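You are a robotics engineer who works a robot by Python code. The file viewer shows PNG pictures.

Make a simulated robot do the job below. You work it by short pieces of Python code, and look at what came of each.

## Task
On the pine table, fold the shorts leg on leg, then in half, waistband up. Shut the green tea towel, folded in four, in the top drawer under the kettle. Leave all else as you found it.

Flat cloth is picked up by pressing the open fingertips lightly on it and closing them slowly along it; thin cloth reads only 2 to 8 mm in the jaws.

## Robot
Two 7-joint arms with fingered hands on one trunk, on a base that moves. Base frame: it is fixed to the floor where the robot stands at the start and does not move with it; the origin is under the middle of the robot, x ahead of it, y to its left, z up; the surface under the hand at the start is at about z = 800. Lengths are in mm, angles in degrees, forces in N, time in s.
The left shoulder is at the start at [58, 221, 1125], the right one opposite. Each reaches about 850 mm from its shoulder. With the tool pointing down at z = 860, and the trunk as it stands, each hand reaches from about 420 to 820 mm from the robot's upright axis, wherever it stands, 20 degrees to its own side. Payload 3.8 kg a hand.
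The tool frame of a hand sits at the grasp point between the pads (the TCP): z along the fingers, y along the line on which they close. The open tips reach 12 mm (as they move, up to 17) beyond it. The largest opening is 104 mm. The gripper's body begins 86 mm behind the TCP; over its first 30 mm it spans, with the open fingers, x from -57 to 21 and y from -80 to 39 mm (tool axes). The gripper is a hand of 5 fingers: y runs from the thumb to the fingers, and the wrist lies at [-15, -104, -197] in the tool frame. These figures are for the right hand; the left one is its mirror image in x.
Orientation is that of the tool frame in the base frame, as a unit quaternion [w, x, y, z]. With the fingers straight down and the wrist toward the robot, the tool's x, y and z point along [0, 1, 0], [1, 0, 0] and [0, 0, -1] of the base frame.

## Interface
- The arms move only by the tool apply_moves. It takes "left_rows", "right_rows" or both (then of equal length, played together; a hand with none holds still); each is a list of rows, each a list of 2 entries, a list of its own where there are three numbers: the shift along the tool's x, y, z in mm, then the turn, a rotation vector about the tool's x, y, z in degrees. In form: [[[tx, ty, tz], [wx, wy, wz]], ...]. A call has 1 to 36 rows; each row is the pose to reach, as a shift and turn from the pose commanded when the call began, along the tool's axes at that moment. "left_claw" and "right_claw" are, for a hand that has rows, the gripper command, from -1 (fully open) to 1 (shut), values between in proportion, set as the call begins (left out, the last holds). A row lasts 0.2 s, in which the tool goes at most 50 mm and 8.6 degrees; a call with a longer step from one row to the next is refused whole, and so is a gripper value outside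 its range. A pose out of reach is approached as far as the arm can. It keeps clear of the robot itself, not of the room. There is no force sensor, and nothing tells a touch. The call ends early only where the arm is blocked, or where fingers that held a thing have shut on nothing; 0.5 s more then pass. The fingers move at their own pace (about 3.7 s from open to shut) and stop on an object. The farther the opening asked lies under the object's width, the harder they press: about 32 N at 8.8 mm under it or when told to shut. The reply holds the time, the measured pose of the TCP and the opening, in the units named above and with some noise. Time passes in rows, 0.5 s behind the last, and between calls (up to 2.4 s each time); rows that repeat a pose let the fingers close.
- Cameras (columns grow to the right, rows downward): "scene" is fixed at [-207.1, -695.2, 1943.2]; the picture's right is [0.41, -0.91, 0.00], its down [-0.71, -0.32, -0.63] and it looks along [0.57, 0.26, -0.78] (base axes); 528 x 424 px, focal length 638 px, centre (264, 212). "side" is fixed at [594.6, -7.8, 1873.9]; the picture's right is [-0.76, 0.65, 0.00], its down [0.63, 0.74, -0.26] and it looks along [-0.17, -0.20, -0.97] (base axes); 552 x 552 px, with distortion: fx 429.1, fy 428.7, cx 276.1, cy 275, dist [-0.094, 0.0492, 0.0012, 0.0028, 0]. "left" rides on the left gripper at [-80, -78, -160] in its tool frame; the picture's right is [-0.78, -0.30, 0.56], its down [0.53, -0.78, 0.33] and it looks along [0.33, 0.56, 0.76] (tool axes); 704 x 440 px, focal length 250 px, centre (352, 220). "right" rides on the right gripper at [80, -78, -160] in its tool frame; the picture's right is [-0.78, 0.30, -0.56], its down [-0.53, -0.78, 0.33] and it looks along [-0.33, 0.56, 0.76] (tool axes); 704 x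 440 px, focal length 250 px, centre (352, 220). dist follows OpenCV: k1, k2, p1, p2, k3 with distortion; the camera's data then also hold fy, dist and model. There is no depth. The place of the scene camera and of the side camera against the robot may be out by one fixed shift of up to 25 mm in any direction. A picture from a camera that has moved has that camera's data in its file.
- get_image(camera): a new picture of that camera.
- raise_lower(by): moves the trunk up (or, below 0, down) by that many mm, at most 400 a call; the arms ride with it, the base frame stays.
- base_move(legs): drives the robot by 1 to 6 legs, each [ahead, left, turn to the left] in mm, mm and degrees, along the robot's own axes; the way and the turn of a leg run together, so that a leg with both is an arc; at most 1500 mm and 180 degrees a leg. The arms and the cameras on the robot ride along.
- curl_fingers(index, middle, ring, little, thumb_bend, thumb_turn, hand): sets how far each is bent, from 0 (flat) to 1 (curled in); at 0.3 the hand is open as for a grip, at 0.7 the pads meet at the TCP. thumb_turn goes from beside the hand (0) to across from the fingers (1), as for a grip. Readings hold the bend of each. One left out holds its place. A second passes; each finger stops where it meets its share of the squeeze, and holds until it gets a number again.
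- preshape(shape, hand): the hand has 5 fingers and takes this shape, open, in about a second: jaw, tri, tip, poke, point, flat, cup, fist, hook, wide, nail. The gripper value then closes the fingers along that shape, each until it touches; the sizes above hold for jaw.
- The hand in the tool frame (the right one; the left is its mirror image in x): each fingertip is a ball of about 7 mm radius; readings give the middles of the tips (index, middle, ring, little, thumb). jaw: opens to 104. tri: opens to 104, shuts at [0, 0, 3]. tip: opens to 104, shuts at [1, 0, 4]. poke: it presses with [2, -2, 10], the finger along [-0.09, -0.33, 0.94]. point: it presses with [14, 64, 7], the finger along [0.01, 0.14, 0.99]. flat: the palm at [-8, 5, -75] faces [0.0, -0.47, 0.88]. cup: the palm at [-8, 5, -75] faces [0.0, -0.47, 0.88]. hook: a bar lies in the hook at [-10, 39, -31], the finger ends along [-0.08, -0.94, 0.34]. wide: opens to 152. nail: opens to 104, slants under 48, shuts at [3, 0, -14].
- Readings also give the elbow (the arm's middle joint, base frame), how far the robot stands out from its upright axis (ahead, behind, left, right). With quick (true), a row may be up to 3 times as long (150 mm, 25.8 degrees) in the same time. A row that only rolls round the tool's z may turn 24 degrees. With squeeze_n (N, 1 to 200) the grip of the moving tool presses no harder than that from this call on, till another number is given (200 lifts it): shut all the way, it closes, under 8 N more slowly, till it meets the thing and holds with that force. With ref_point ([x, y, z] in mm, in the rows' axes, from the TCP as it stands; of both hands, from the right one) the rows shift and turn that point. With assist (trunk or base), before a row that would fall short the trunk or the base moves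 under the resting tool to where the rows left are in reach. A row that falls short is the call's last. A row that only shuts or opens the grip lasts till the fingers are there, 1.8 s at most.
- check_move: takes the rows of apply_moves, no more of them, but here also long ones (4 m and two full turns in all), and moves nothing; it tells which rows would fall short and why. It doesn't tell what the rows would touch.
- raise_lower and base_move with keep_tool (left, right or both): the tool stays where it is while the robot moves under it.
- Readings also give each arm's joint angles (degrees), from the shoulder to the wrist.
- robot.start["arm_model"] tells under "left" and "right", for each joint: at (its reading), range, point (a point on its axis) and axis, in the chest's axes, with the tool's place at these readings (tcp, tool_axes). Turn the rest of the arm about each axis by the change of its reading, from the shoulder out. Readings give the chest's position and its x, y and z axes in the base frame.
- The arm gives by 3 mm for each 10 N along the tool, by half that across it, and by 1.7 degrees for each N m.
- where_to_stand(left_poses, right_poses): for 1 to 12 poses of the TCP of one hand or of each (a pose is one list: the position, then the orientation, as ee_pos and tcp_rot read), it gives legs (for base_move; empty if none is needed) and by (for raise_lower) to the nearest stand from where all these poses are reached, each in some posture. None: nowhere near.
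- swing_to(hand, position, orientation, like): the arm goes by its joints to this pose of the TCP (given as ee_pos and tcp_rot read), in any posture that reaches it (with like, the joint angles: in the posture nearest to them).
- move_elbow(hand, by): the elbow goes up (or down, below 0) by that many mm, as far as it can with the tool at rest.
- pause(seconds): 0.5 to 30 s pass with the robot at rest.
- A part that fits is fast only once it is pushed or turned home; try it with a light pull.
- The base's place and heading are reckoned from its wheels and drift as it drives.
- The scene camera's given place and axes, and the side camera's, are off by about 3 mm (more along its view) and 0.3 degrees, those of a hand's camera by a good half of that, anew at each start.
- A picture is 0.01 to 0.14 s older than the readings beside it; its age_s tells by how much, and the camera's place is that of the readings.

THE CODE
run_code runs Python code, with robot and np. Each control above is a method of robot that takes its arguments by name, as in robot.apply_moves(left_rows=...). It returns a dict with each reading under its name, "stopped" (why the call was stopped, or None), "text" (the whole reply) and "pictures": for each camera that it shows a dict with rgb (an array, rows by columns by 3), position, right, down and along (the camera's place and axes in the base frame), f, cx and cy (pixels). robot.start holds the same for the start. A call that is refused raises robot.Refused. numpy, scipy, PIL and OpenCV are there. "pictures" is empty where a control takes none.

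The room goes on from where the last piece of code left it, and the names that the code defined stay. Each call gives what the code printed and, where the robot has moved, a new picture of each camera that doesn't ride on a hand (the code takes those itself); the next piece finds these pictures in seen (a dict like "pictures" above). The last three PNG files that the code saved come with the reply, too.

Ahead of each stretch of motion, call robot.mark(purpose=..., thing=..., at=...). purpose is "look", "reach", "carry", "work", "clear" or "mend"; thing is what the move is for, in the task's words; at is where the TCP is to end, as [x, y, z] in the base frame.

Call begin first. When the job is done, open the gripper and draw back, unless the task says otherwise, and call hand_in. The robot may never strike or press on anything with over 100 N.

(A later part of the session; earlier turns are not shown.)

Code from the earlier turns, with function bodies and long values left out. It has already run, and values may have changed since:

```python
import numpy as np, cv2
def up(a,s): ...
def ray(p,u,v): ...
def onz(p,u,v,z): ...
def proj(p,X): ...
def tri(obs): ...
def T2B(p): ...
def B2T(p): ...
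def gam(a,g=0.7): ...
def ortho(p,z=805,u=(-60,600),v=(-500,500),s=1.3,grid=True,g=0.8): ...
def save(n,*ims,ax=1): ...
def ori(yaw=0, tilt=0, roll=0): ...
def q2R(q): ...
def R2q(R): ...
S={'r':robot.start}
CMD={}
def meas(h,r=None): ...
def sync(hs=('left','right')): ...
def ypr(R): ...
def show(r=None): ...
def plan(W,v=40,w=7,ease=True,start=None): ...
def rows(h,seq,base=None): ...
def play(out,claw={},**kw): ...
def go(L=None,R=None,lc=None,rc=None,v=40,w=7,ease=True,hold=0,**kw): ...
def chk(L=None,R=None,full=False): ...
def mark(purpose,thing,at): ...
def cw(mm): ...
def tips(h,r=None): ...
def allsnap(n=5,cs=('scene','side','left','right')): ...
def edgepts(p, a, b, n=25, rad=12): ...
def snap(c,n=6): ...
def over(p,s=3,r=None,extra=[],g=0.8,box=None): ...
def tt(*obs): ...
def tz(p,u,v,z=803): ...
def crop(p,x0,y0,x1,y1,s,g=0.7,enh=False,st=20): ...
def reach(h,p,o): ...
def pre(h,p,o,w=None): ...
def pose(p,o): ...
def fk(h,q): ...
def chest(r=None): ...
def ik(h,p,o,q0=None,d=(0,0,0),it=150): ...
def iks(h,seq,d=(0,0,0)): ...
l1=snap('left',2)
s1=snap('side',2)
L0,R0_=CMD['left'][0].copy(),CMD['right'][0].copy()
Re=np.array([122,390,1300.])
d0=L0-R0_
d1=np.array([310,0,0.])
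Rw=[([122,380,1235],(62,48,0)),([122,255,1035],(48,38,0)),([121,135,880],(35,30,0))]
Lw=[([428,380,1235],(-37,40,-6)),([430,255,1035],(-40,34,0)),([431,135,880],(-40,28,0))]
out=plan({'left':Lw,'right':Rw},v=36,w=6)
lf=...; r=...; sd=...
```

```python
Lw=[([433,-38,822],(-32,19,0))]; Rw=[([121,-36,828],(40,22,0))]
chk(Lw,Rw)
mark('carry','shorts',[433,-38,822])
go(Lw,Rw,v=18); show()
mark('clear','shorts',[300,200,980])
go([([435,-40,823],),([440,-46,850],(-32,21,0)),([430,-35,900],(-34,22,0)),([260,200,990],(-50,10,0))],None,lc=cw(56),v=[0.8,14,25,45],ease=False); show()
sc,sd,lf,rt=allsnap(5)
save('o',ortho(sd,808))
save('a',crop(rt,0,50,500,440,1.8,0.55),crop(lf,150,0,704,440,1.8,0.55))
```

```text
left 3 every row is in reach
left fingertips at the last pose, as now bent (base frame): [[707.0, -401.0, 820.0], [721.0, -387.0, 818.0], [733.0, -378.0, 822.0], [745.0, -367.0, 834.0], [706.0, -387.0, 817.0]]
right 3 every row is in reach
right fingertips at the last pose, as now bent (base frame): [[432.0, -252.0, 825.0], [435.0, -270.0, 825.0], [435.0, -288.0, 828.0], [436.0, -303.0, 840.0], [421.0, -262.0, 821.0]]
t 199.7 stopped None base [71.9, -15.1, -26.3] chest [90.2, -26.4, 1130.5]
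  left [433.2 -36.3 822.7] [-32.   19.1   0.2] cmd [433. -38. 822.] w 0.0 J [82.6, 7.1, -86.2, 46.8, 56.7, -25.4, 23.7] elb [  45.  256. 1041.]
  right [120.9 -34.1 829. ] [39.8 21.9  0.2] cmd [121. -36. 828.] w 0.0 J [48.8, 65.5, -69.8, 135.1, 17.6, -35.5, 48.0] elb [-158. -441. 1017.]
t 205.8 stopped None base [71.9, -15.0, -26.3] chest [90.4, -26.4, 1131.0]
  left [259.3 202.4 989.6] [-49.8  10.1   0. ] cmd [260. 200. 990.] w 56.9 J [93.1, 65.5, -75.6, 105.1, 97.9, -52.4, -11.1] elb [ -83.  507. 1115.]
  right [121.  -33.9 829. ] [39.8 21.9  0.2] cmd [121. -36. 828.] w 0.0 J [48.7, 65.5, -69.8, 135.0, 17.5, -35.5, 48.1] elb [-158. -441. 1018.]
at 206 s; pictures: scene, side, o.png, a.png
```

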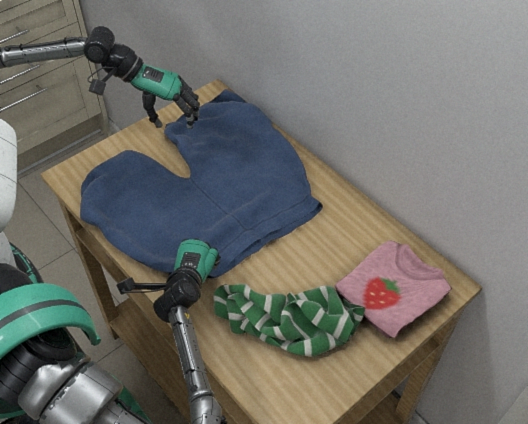

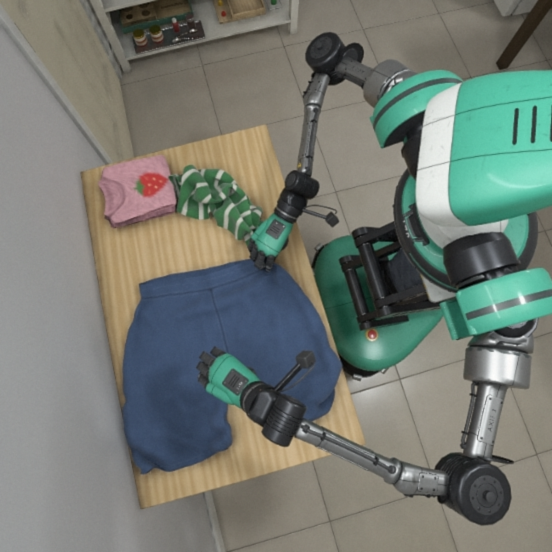

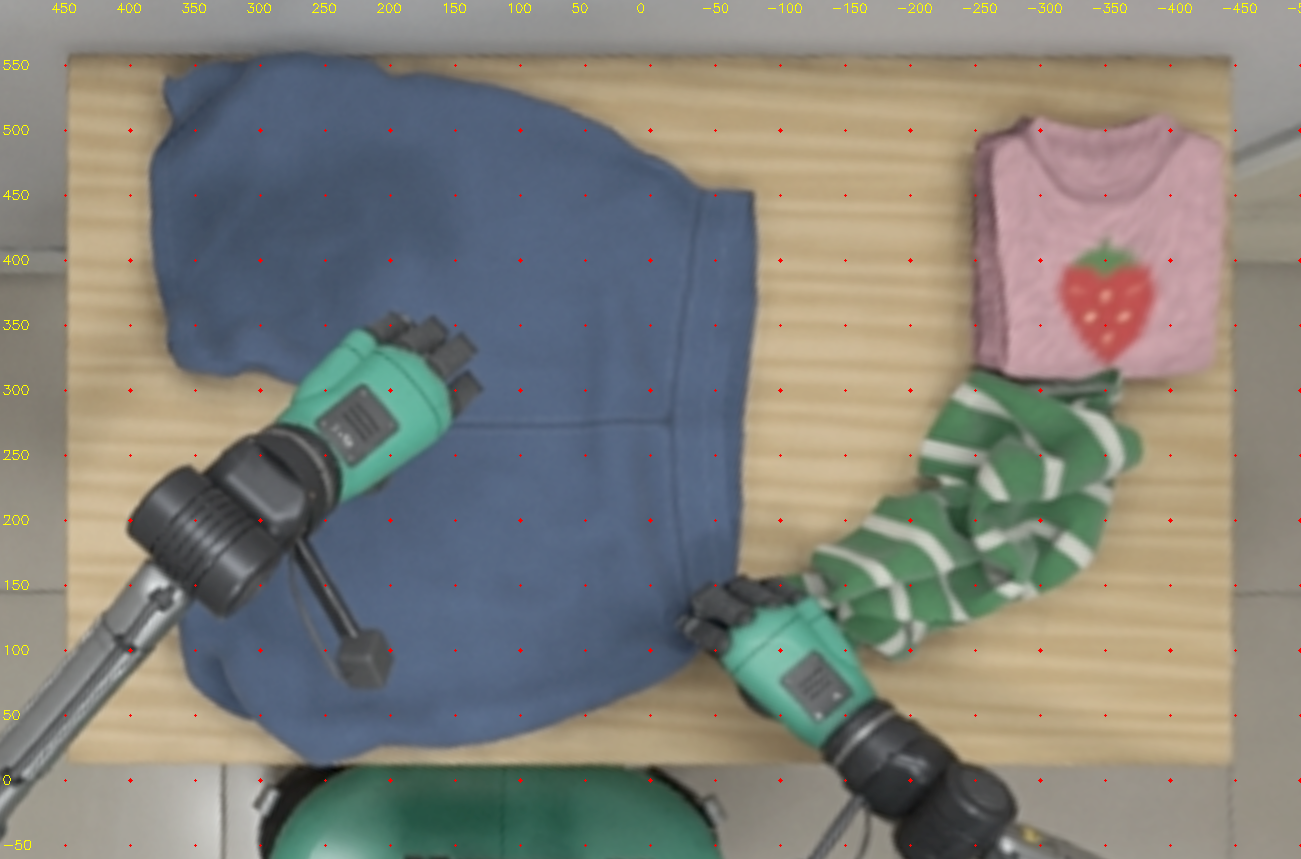

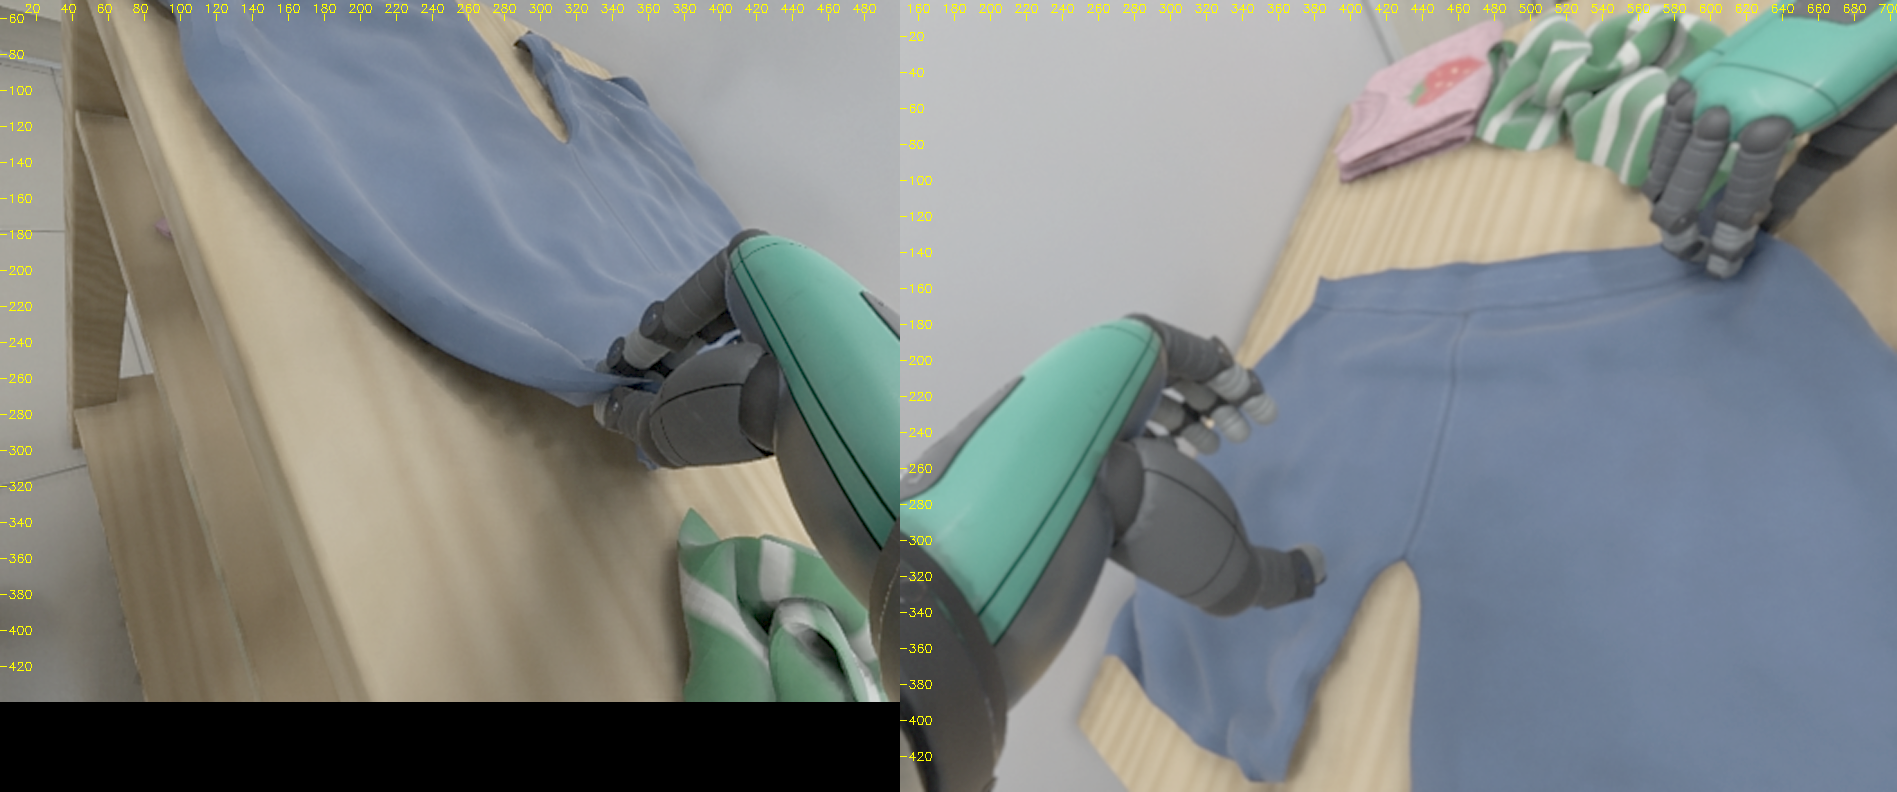

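```python
mark('reach','shorts',[260,370,990])
r=robot.base_move(legs=[[-4,170,0]],keep_tool='right'); S['r']=r; sync(); show()
sc,sd,lf,rt=allsnap(15)
save('a',crop(sc,65,80,270,250,7,0.5,True,10))
save('b',crop(sd,110,360,360,490,6,0.5,True,10))
save('c',crop(lf,200,150,704,440,3,0.5,True))
```

```text
t 209.6 stopped None base [142.0, 135.6, -26.4] chest [160.6, 124.6, 1131.0]
  left [259.9 368.4 989.5] [-49.8  10.2  -0.1] cmd [259.9 368.4 989.5] w 56.9 J [93.1, 65.5, -75.6, 105.0, 97.9, -52.4, -11.2] elb [ -82.  672. 1115.]
  right [120.2 -38.1 828.5] [39.7 21.8  0. ] cmd [120.2 -38.1 828.5] w 0.0 J [45.7, 94.8, -67.9, 128.7, 97.2, -4.8, -26.3] elb [-248. -312. 1129.]
at 210 s; pictures: scene, side, a.png, b.png, c.png
```

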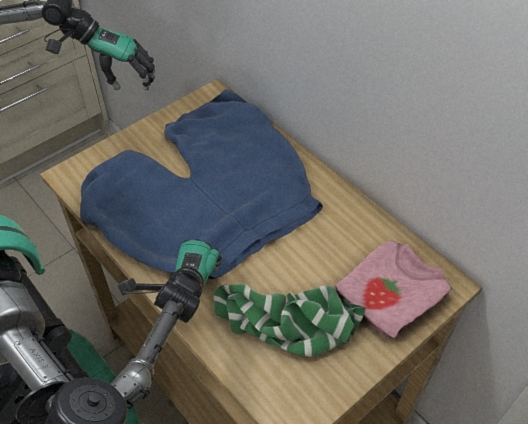

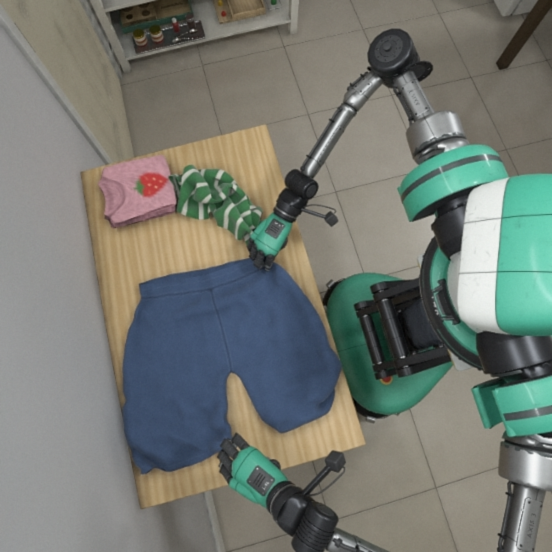

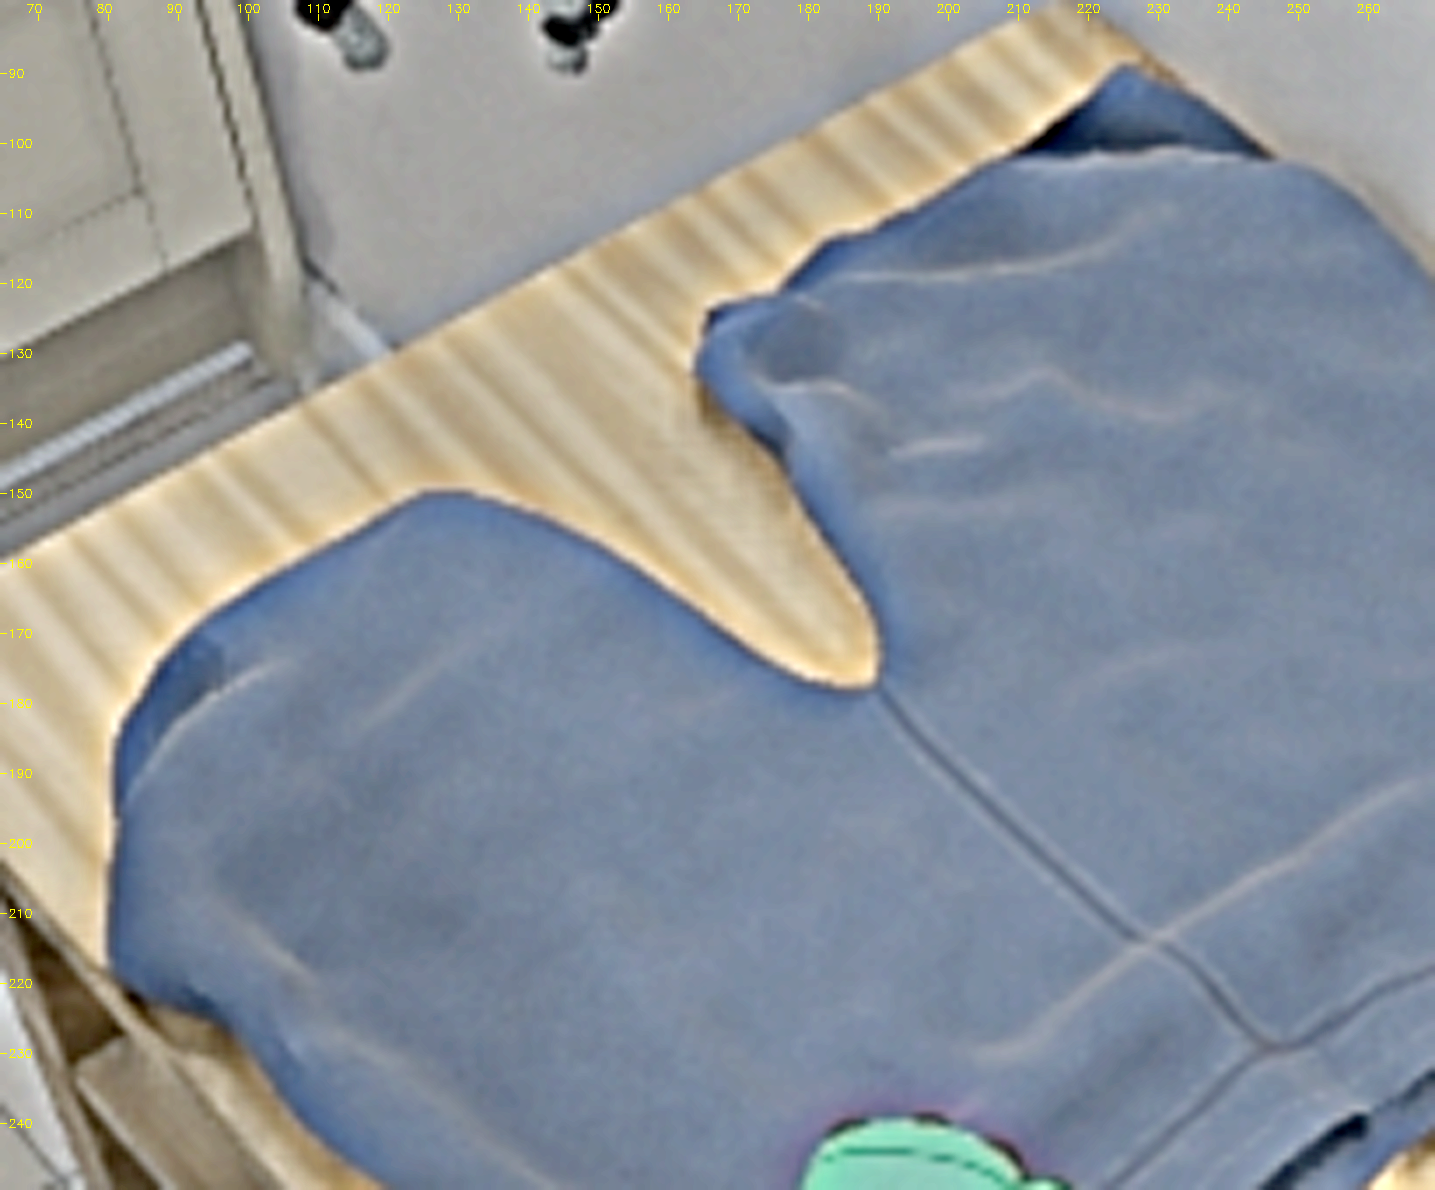

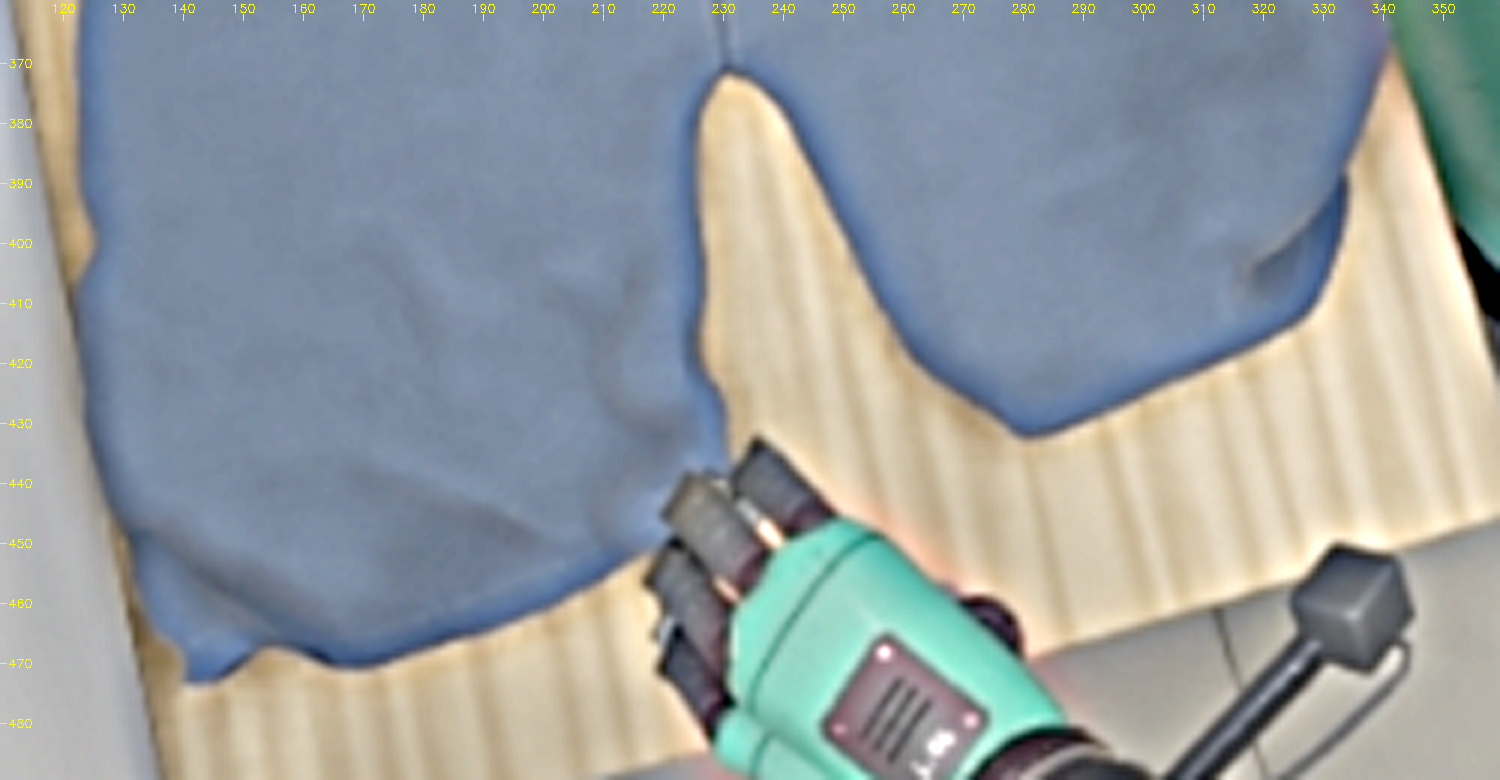

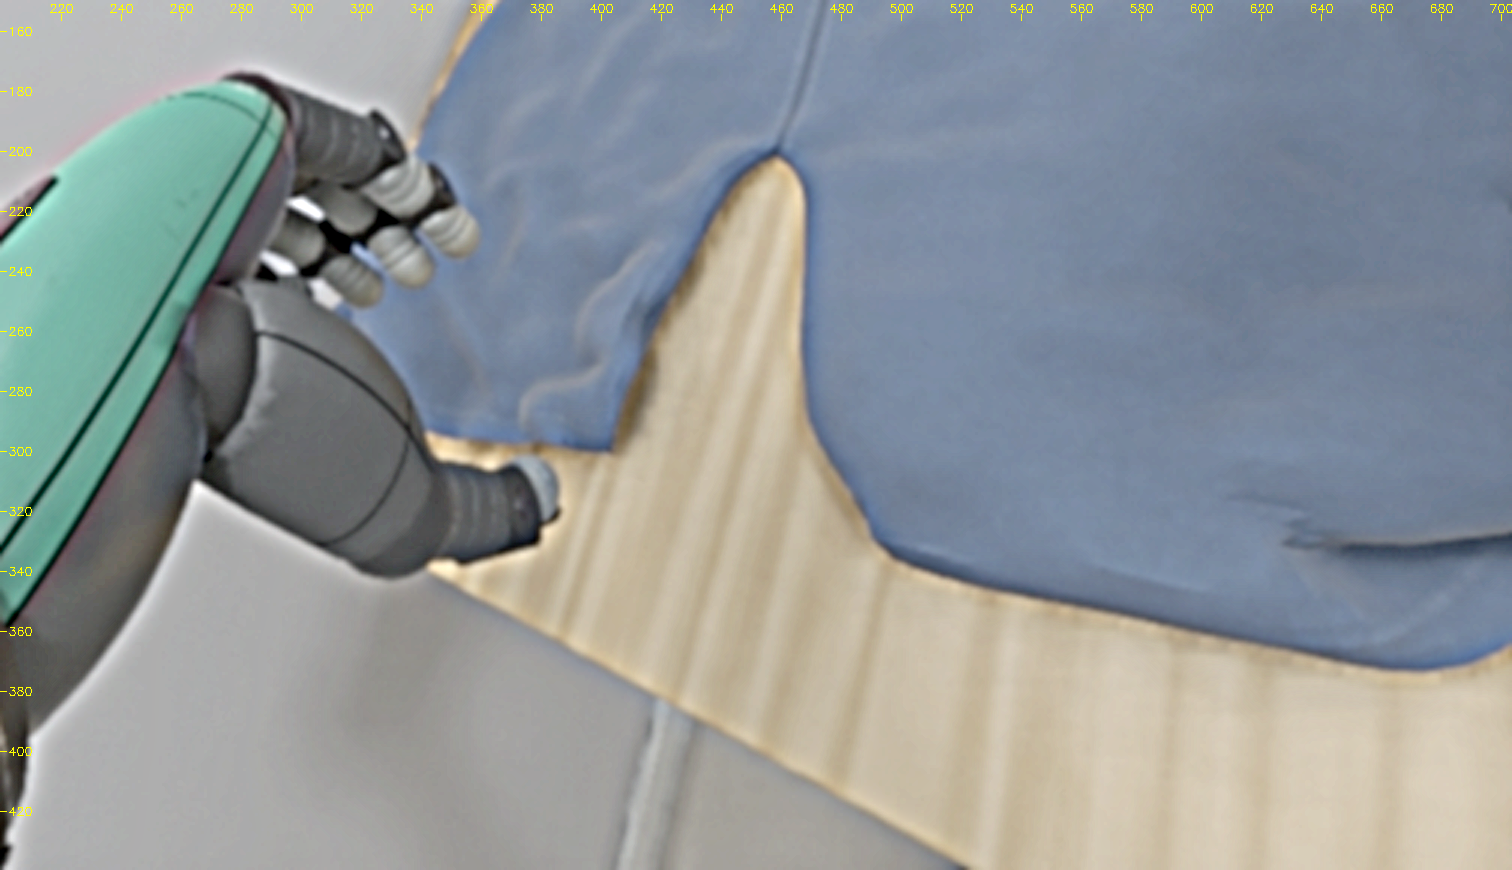

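```python
iks('left',[([70,350,900],(-50,0,0)),([45,310,818],(-45,0,0)),([45,310,818],(-45,10,0)),([30,300,818],(-30,-5,0))])
Lw=[([70,360,905],(-50,3,0))]
chk(Lw)
mark('reach','shorts',[70,360,905])
go(Lw,None,v=42); show()
sc,sd,lf,rt=allsnap(10)
save('c',crop(lf,260,80,560,380,4,0.5,True))
save('o',ortho(sd,808))
```

```text
left [70, 350, 900] (-50, 0, 0) [ 70.  84. -66. 142.  76. -53.  13.] err 11.6 1.5 elbow [-173.  710. 1107.]
left [45, 310, 818] (-45, 0, 0) [ 48.  74. -65. 142.  43. -54.  32.] err 24.3 3.0 elbow [-151.  695. 1048.]
left [45, 310, 818] (-45, 10, 0) [ 35.  81. -58. 142.  30. -39.  38.] err 48.7 5.5 elbow [-184.  708. 1068.]
left [30, 300, 818] (-30, -5, 0) [ 47.  65. -65. 142.  35. -73.  51.] err 43.3 5.9 elbow [-130.  675. 1014.]
left 6 every row is in reach
left fingertips at the last pose, as now bent (base frame): [[549.0, 83.0, 903.0], [565.0, 87.0, 903.0], [581.0, 91.0, 906.0], [596.0, 93.0, 919.0], [536.0, 153.0, 900.0]]
t 211.5 stopped None base [141.9, 135.6, -26.4] chest [160.1, 123.7, 1131.3]
  left [ 72.7 359.8 904.8] [-50.1   3.1  -0.1] cmd [ 70. 360. 905.] w 56.9 J [82.3, 89.4, -79.3, 143.9, 79.0, -46.5, 8.7] elb [-196.  714. 1120.]
  right [120.3 -38.5 829. ] [39.8 21.9  0.1] cmd [120.2 -38.1 828.5] w 0.0 J [45.9, 94.8, -68.0, 128.7, 98.5, -5.0, -27.4] elb [-248. -312. 1129.]
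at 211 s; pictures: scene, side, c.png, o.png
```

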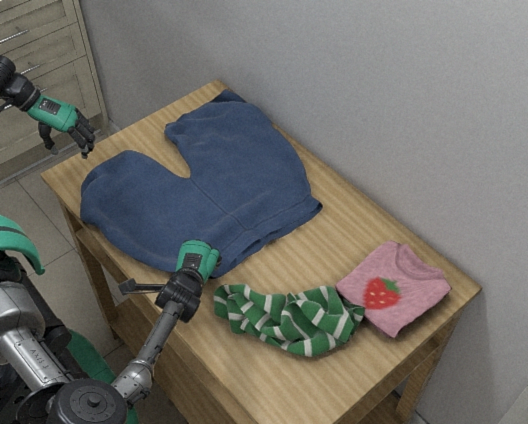

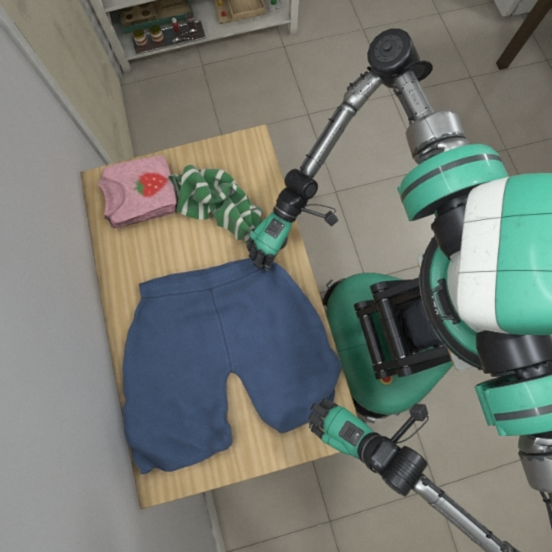

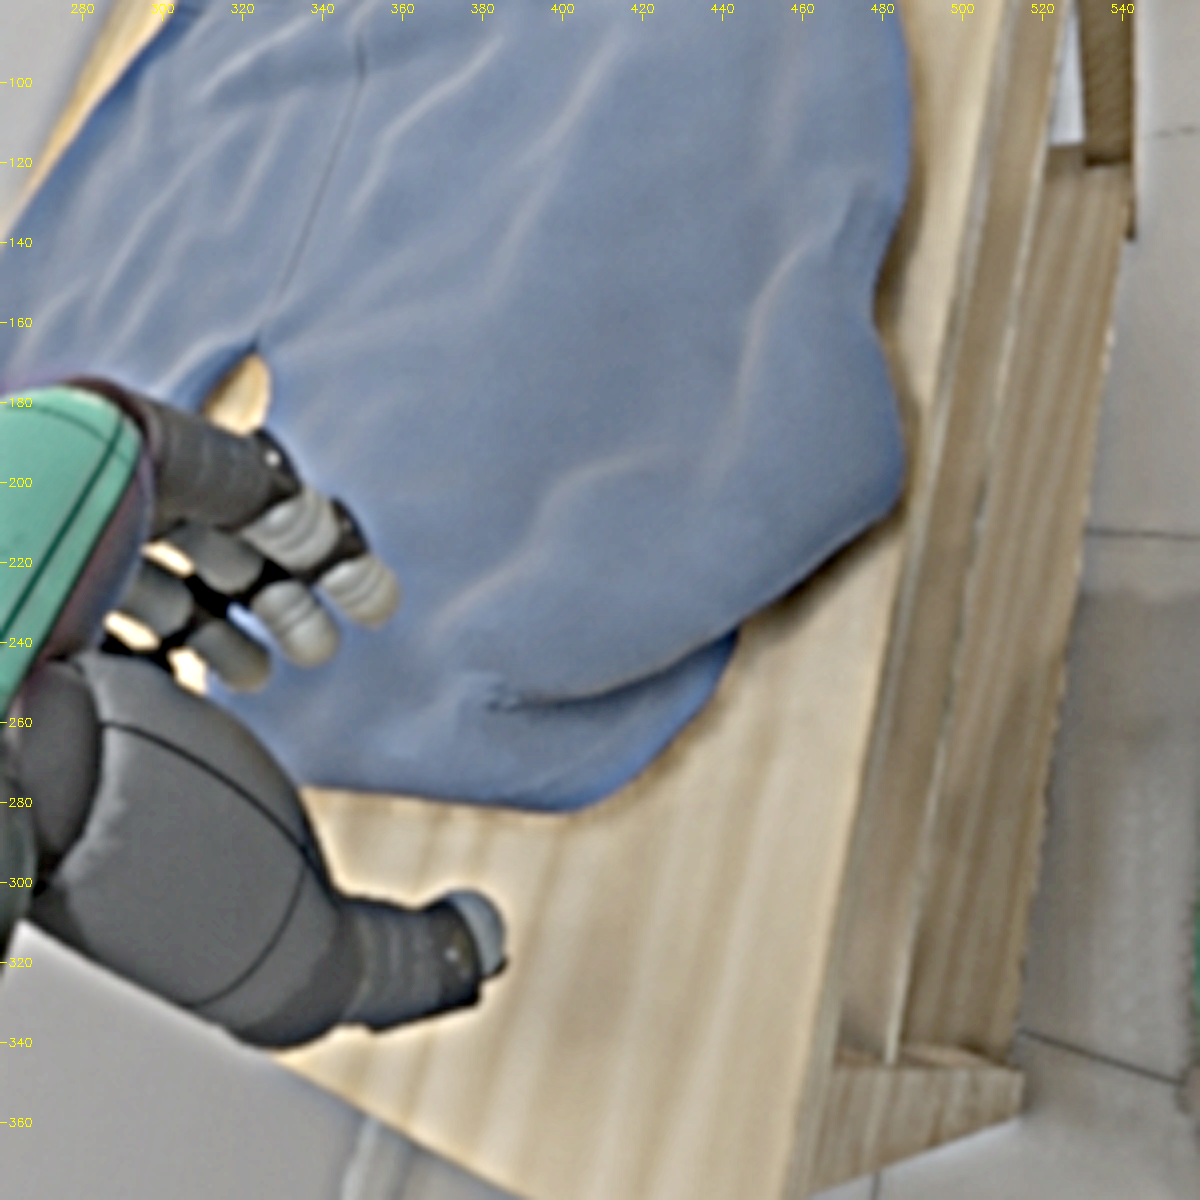

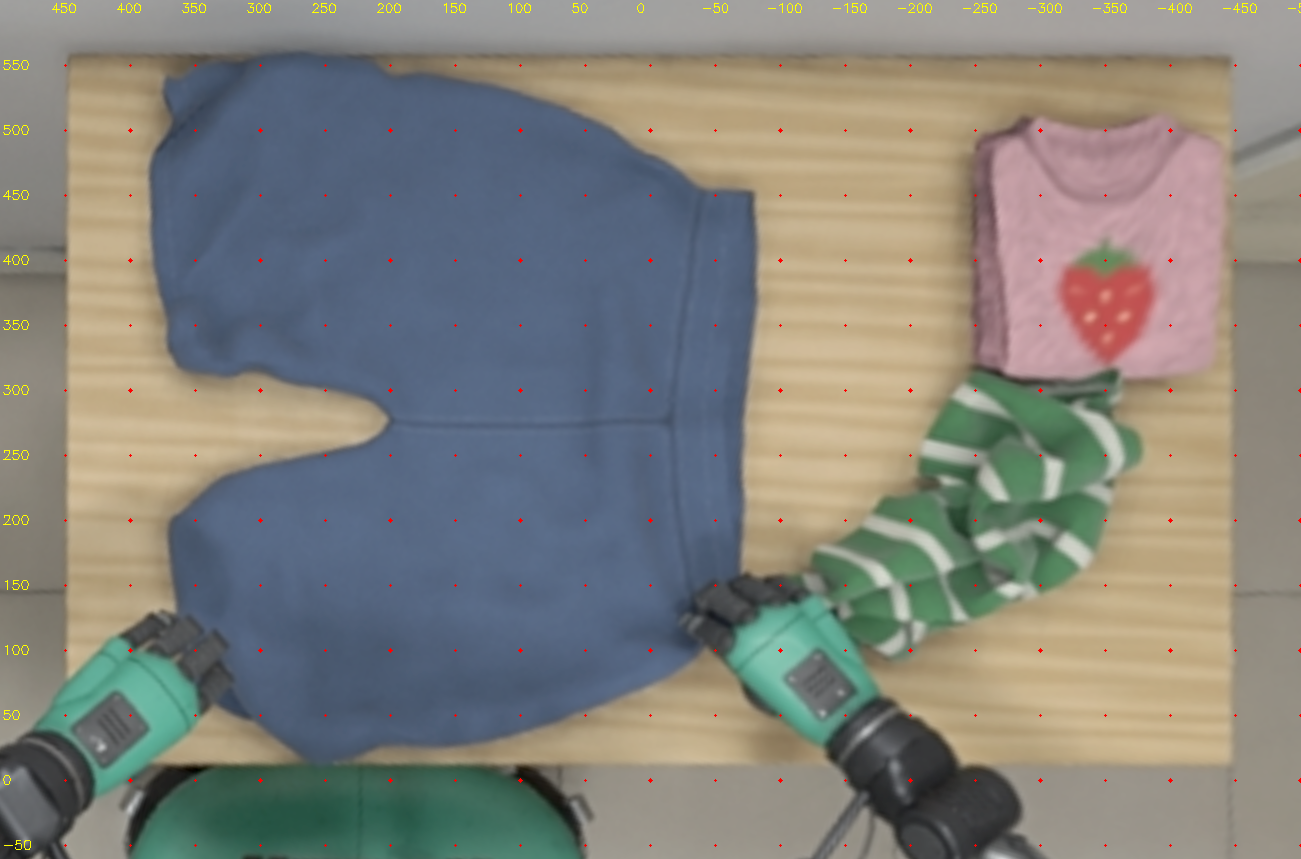

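```python
print('ridge end',tt((lf,485,203),(sc,80.5,218),(sd,341,364)))
print('ridge mid',tt((lf,444,235),(sc,81.5,196)))
G=np.array([44,286,821.]); og=(-74,3,0)
iks('left',[(G,og),([120,290,960],(-55,10,0)),([275,292,1040],(-35,20,0)),([430,292,960],(-18,35,0)),([508,290,838],(-10,44,0))])
iks('right',[([175,-38,920],(30,15,0)),([275,-38,965],(20,8,0)),([385,-38,920],(10,5,0)),([432,-40,828],(5,4,0))])
```

```text
ridge end (array([ 14. , 258.2, 809.7]), [2.7, 0.8, 3.0])
ridge mid (array([ 44.8, 302.6, 823. ]), [1.2, 1.2])
left [ 44. 286. 821.] (-74, 3, 0) [ 55.  70. -68. 136.  73. -47. -12.] err 0.0 0.0 elbow [-133.  686. 1046.]
left [120, 290, 960] (-55, 10, 0) [ 67.  70. -54. 136.  79. -55.  10.] err 0.0 0.0 elbow [-116.  686. 1074.]
left [275, 292, 1040] (-35, 20, 0) [ 80.  54. -56. 114.  64. -58.  24.] err 0.0 0.0 elbow [ -45.  640. 1076.]
left [430, 292, 960] (-18, 35, 0) [ 67.  36. -55.  88.  24. -39.  40.] err 0.0 0.0 elbow [ -10.  567. 1005.]
left [508, 290, 838] (-10, 44, 0) [ 58.  12. -41.  51. -29. -15.  67.] err 0.0 0.0 elbow [ -4. 456. 948.]
right [175, -38, 920] (30, 15, 0) [ 39.  87. -37. 129.  71. -35.  16.] err 0.0 0.0 elbow [-221. -310. 1108.]
right [275, -38, 965] (20, 8, 0) [ 68.  61. -49. 108.  65. -64.  19.] err 0.0 0.0 elbow [-110. -268. 1058.]
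right [385, -38, 920] (10, 5, 0) [ 78.  41. -59.  77.  57. -62.  20.] err 0.0 0.0 elbow [ -31. -200. 1051.]
right [432, -40, 828] (5, 4, 0) [ 74.  28. -58.  55.  50. -52.  17.] err 0.0 0.0 elbow [  -4. -143. 1023.]
at 211 s; pictures: none, as the robot has not moved
```

```python
Lw=[(G+[-4,14,42],og),(G,og)]
chk(Lw)
mark('reach','shorts',G)
go(Lw,None,lc=cw(60),v=[30,16]); show()
l1=snap('left',3)
mark('work','shorts',[494,290,838])
go([(None,)],None,lc=1,ease=False); show(); print(S['r']['left_fingertips'])
l2=snap('left',3)
save('a',crop(l1,260,170,500,380,3,0.5,True,20),crop(l2,260,170,500,380,3,0.5,True,20))
```

```text
left 6 left hand would fall short: row 1, 2 (row 1: joint 4 at its end (1 is at the shoulder); short by 14.0 mm and 3.0 degrees; another posture of the arm reaches the last pose; with assist the robot looks for a place from which the rows are in reach)
left fingertips at the last pose, as now bent (base frame): [[480.0, 28.0, 819.0], [497.0, 26.0, 819.0], [512.0, 22.0, 822.0], [527.0, 19.0, 835.0], [497.0, 97.0, 816.0]]
OFF ['left'] t: 211.9
left_ee_pos: [548.1, 117.5, 904.9]
left_tcp_rot: [0.027, 0.991, 0.132, 0.003]
left_grip_width: 60.2
left_shape: jaw
left_bend: [0.47, 0.48, 0.47, 0.47, 0.47, 1.0]
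left_fingertips: [[-5.7, 37.0, 4.0], [10.9, 36.4, 3.9], [26.9, 38.3, 0.7], [41.4, 39.4, -11.5], [-0.7, -38.3, 2.4]]
left_joint angles: [82.3, 89.4, -79.2, 143.8, 79.1, -46.5, 8.7]
left_elbow: [453.0, 551.0, 1120.0]
left hand out of reach, approached as far as the arm can: row 1 (row 1: joint 4 at its end (1 is at the shoulder); short by 16.0 mm and 3.0 degrees)
right_ee_pos: [424.6, -264.2, 829.0]
right_tcp_rot: [0.115, 0.59
t 211.9 stopped None base [141.9, 135.6, -26.4] chest [160.1, 123.7, 1131.3]
  left [ 72.9 359.9 904.9] [-50.1   3.1  -0.1] cmd [ 44. 286. 821.] w 60.2 J [82.3, 89.4, -79.2, 143.8, 79.1, -46.5, 8.7] elb [-195.  714. 1120.]
  right [120.2 -38.5 829. ] [39.8 21.9  0.1] cmd [120.2 -38.1 828.5] w 0.0 J [45.9, 94.8, -68.0, 128.7, 98.5, -5.0, -27.4] elb [-248. -312. 1129.]
OFF ['left'] t: 214.6
left_ee_pos: [548.1, 117.5, 905.0]
left_tcp_rot: [0.027, 0.991, 0.132, 0.003]
left_grip_width: 0.0
left_shape: jaw
left_bend: [0.69, 0.71, 0.71, 0.71, 0.7, 1.0]
left_fingertips: [[-5.9, 3.0, 4.6], [11.5, 3.3, 3.9], [27.1, 3.9, 0.1], [42.9, 6.3, -12.1], [0.3, -5.2, 2.8]]
left_joint angles: [82.3, 89.4, -79.2, 143.8, 79.1, -46.5, 8.7]
left_elbow: [453.0, 551.0, 1120.0]
right_ee_pos: [424.6, -264.2, 829.0]
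right_tcp_rot: [0.115, 0.597, 0.78, 0.151]
right_grip_width: 0.0
right_shape: jaw
right_bend: [0.68, 0.71, 0.72, 0.72, 0.7, 1.0]
right_fingertips: [[7.6, 5.1, 5.2], [-11.0, 3.3, 4.2], 
t 214.6 stopped None base [141.9, 135.6, -26.4] chest [160.1, 123.7, 1131.3]
  left [ 72.9 359.9 905. ] [-50.1   3.1  -0.1] cmd [ 44. 286. 821.] w 0.0 J [82.3, 89.4, -79.2, 143.8, 79.1, -46.5, 8.7] elb [-195.  714. 1120.]
  right [120.2 -38.5 829. ] [39.8 21.9  0.1] cmd [120.2 -38.1 828.5] w 0.0 J [45.9, 94.8, -68.0, 128.7, 98.5, -5.0, -27.4] elb [-248. -312. 1129.]
[[-5.9, 3.0, 4.6], [11.5, 3.3, 3.9], [27.1, 3.9, 0.1], [42.9, 6.3, -12.1], [0.3, -5.2, 2.8]]
at 215 s; pictures: scene, side, a.png
```

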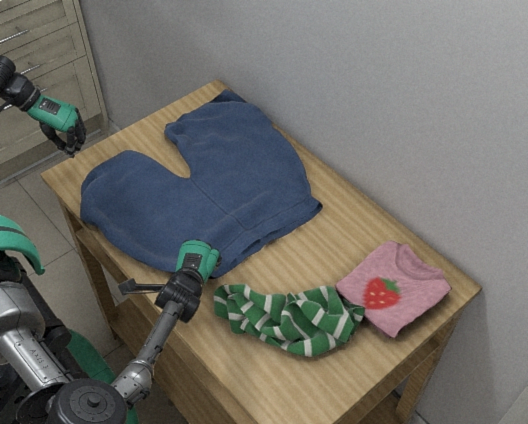

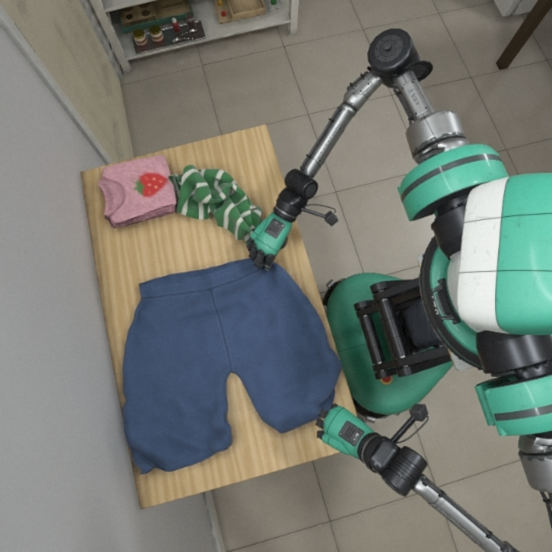

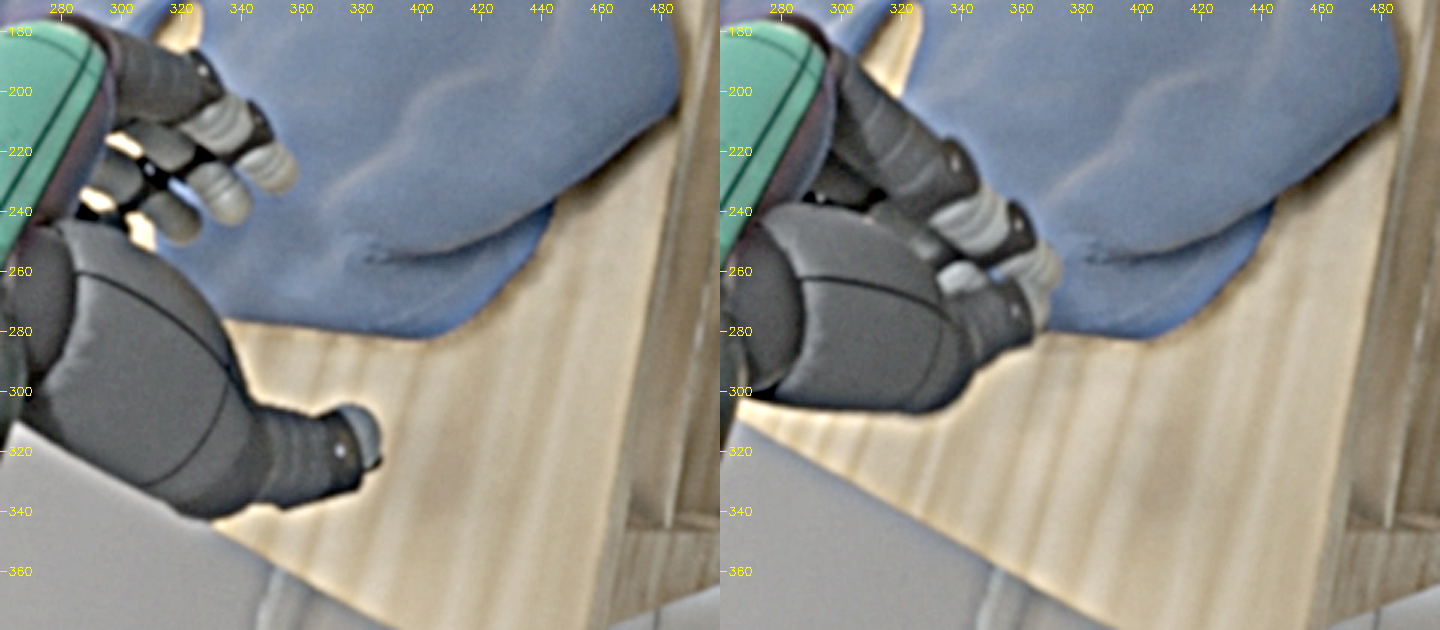

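```python
sync(['left'])
class Halt(Exception): pass
def go(L=None,R=None,lc=None,rc=None,v=40,w=7,ease=True,hold=0,force=False,**kw):
    W={}
    if L is not None: W['left']=L
    if R is not None: W['right']=R
    out=plan(W,v,w,ease)
    for h in out: out[h]+= [out[h][-1]]*hold
    N=len(next(iter(out.values())))
    if not force:
        idx=np.unique(np.linspace(0,N-1,min(N,36)).round().astype(int))
        t=robot.check_move(**{h+'_rows':rows(h,[out[h][i] for i in idx]) for h in out})['text']
        if 'short' in t: raise Halt('not moved: '+t[:500])
    claw={h:c for h,c in(('left',lc),('right',rc)) if c is not None}
    r=play(out,claw,**kw)
    if r['stopped'] or 'out of reach' in r['text'] or any(np.linalg.norm(meas(h)[0]-CMD[h][0])>12 for h in out):
        sync(list(out)); show(); raise Halt('stopped or short')
    return r
og=(-77,2,0)
mark('reach','shorts',G)
go([([70,340,897],(-64,2,0)),(G+[0,14,48],og),(G,og)],None,lc=cw(60),v=[8,12,14],w=4); show()
l1=snap('left',3)
save('a',crop(l1,260,170,500,380,3,0.5,True,20))
```

```text
t 218.1 stopped None base [141.9, 135.6, -26.4] chest [159.6, 123.9, 1131.7]
  left [ 42.5 286.4 820.8] [-76.8   1.6  -0.3] cmd [ 44. 286. 821.] w 59.5 J [76.5, 70.7, -89.2, 135.3, 78.0, -42.9, -12.9] elb [-114.  685. 1077.]
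  right [120.1 -38.4 829.3] [39.8 21.9  0.1] cmd [120.2 -38.1 828.5] w 0.0 J [45.9, 94.6, -68.1, 128.6, 98.5, -4.9, -27.5] elb [-248. -312. 1129.]
at 218 s; pictures: scene, side, a.png
```

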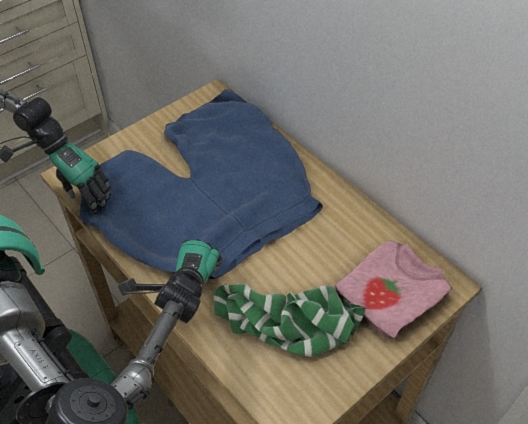

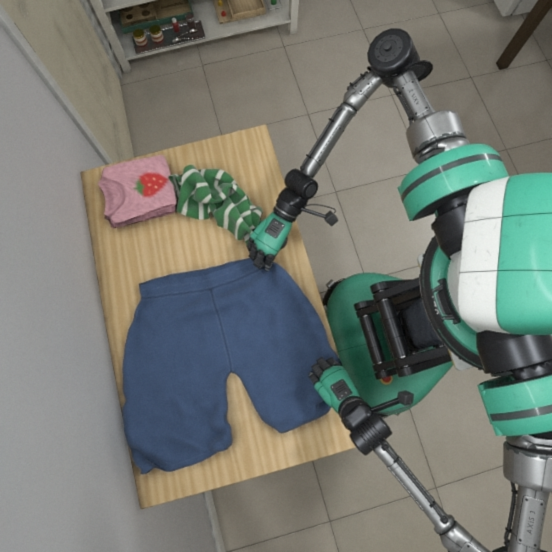

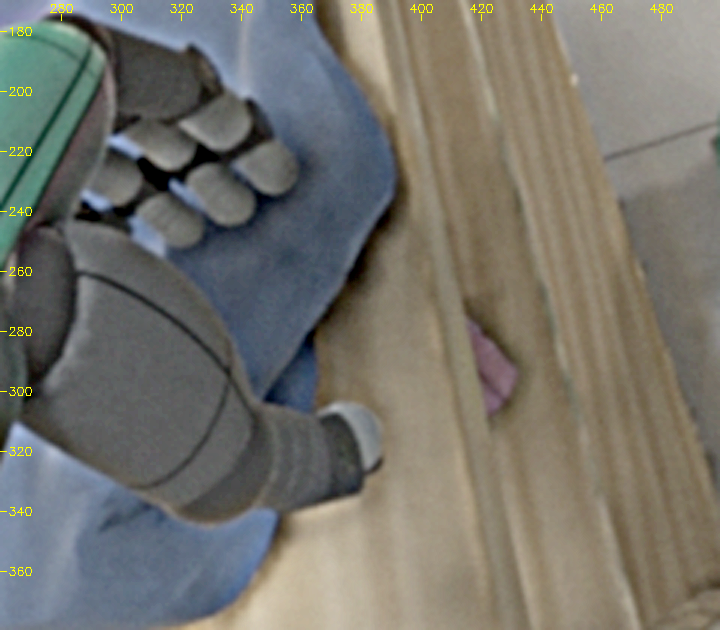

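```python
mark('work','shorts',[485,285,840])
go([([53,282,819],)],None,v=10)
go([(None,)],None,lc=1,ease=False); print(S['r']['left_fingertips'])
go([([62,282,860],(-74,3,0)),([100,283,925],(-64,8,0))],[([128,-38,858],(38,20,0)),([155,-38,902],(33,17,0))],v=20); show()
sc,sd,lf,rt=allsnap(3)
save('a',crop(lf,200,150,560,440,2.5,0.5,True,20),crop(sc,50,100,250,290,4,0.5,True))
```

```text
[[-6.2, 5.8, 5.6], [9.4, 5.7, 5.7], [26.9, 1.2, 0.9], [41.4, 0.6, -11.6], [-0.2, -9.4, 4.0]]
t 224.3 stopped None base [141.9, 135.6, -26.4] chest [160.2, 123.7, 1130.5]
  left [ 99.2 282.7 924.7] [-64.3   7.8  -0.1] cmd [100. 283. 925.] w 0.0 J [87.6, 72.3, -81.2, 135.1, 85.8, -45.9, -0.2] elb [-114.  689. 1105.]
  right [155.  -38.8 902.8] [33.  17.5  0.2] cmd [155. -38. 902.] w 0.0 J [53.1, 93.2, -56.9, 131.4, 73.4, -24.4, 11.5] elb [-241. -312. 1129.]
at 225 s; pictures: scene, side, a.png
```

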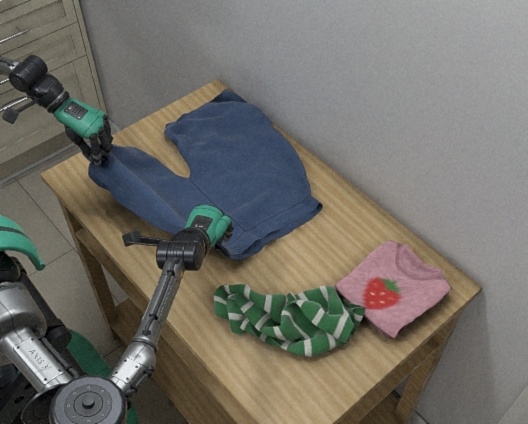

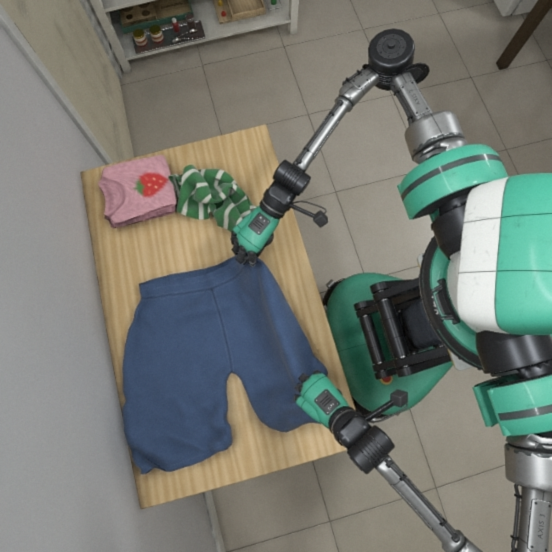

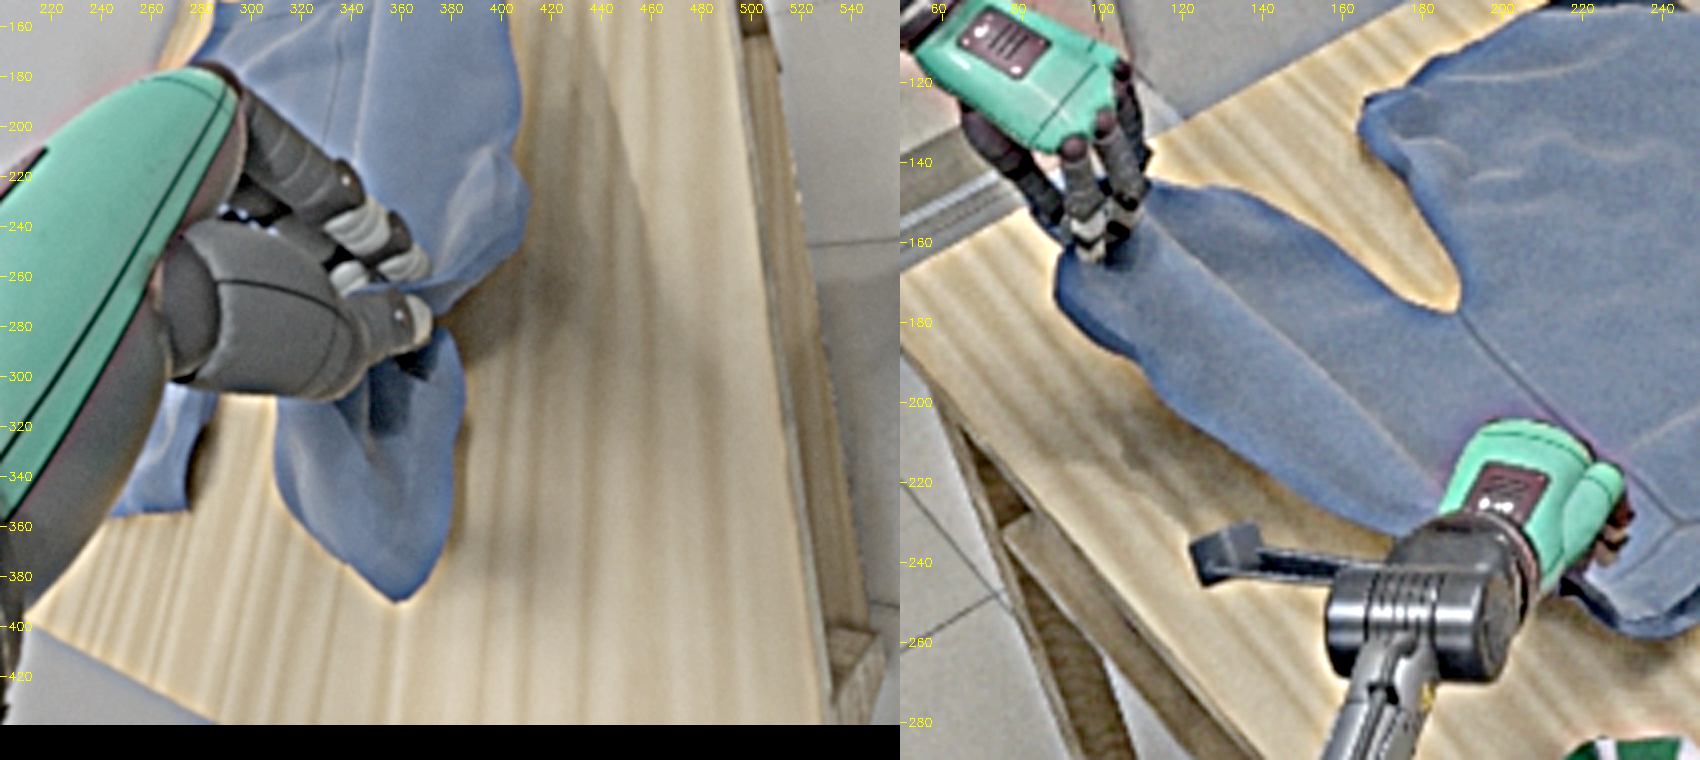

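```python
Lw=[([185,284,990],(-50,14,0)),([280,285,1008],(-36,21,0)),([400,286,965],(-22,33,0)),([478,287,868],(-12,42,0))]
Rw=[([212,-38,938],(27,13,0)),([278,-38,948],(20,9,0)),([358,-39,920],(12,6,0)),([414,-40,852],(6,4,0))]
go(Lw,Rw,v=30); show()
sc,sd,lf,rt=allsnap(5)
save('o',ortho(sd,815))
save('a',crop(lf,200,150,704,440,2,0.5,True,20),crop(sc,130,60,350,260,4,0.5,True))
save('b',crop(rt,0,100,500,440,2.5,0.5,True,20))
```

```text
t 228.7 stopped None base [141.9, 135.6, -26.4] chest [159.7, 123.9, 1131.1]
  left [476.5 284.8 866.7] [-12.5  41.7   0.1] cmd [478. 287. 868.] w 0.0 J [64.1, 25.7, -62.0, 67.6, -12.5, -25.5, 72.5] elb [ -1. 519. 977.]
  right [414.  -38.9 853.1] [6.1 3.9 0.2] cmd [414. -40. 852.] w 0.0 J [74.2, 33.5, -58.9, 64.4, 51.4, -55.7, 19.6] elb [ -15. -167. 1029.]
at 229 s; pictures: scene, side, o.png, a.png, b.png
```

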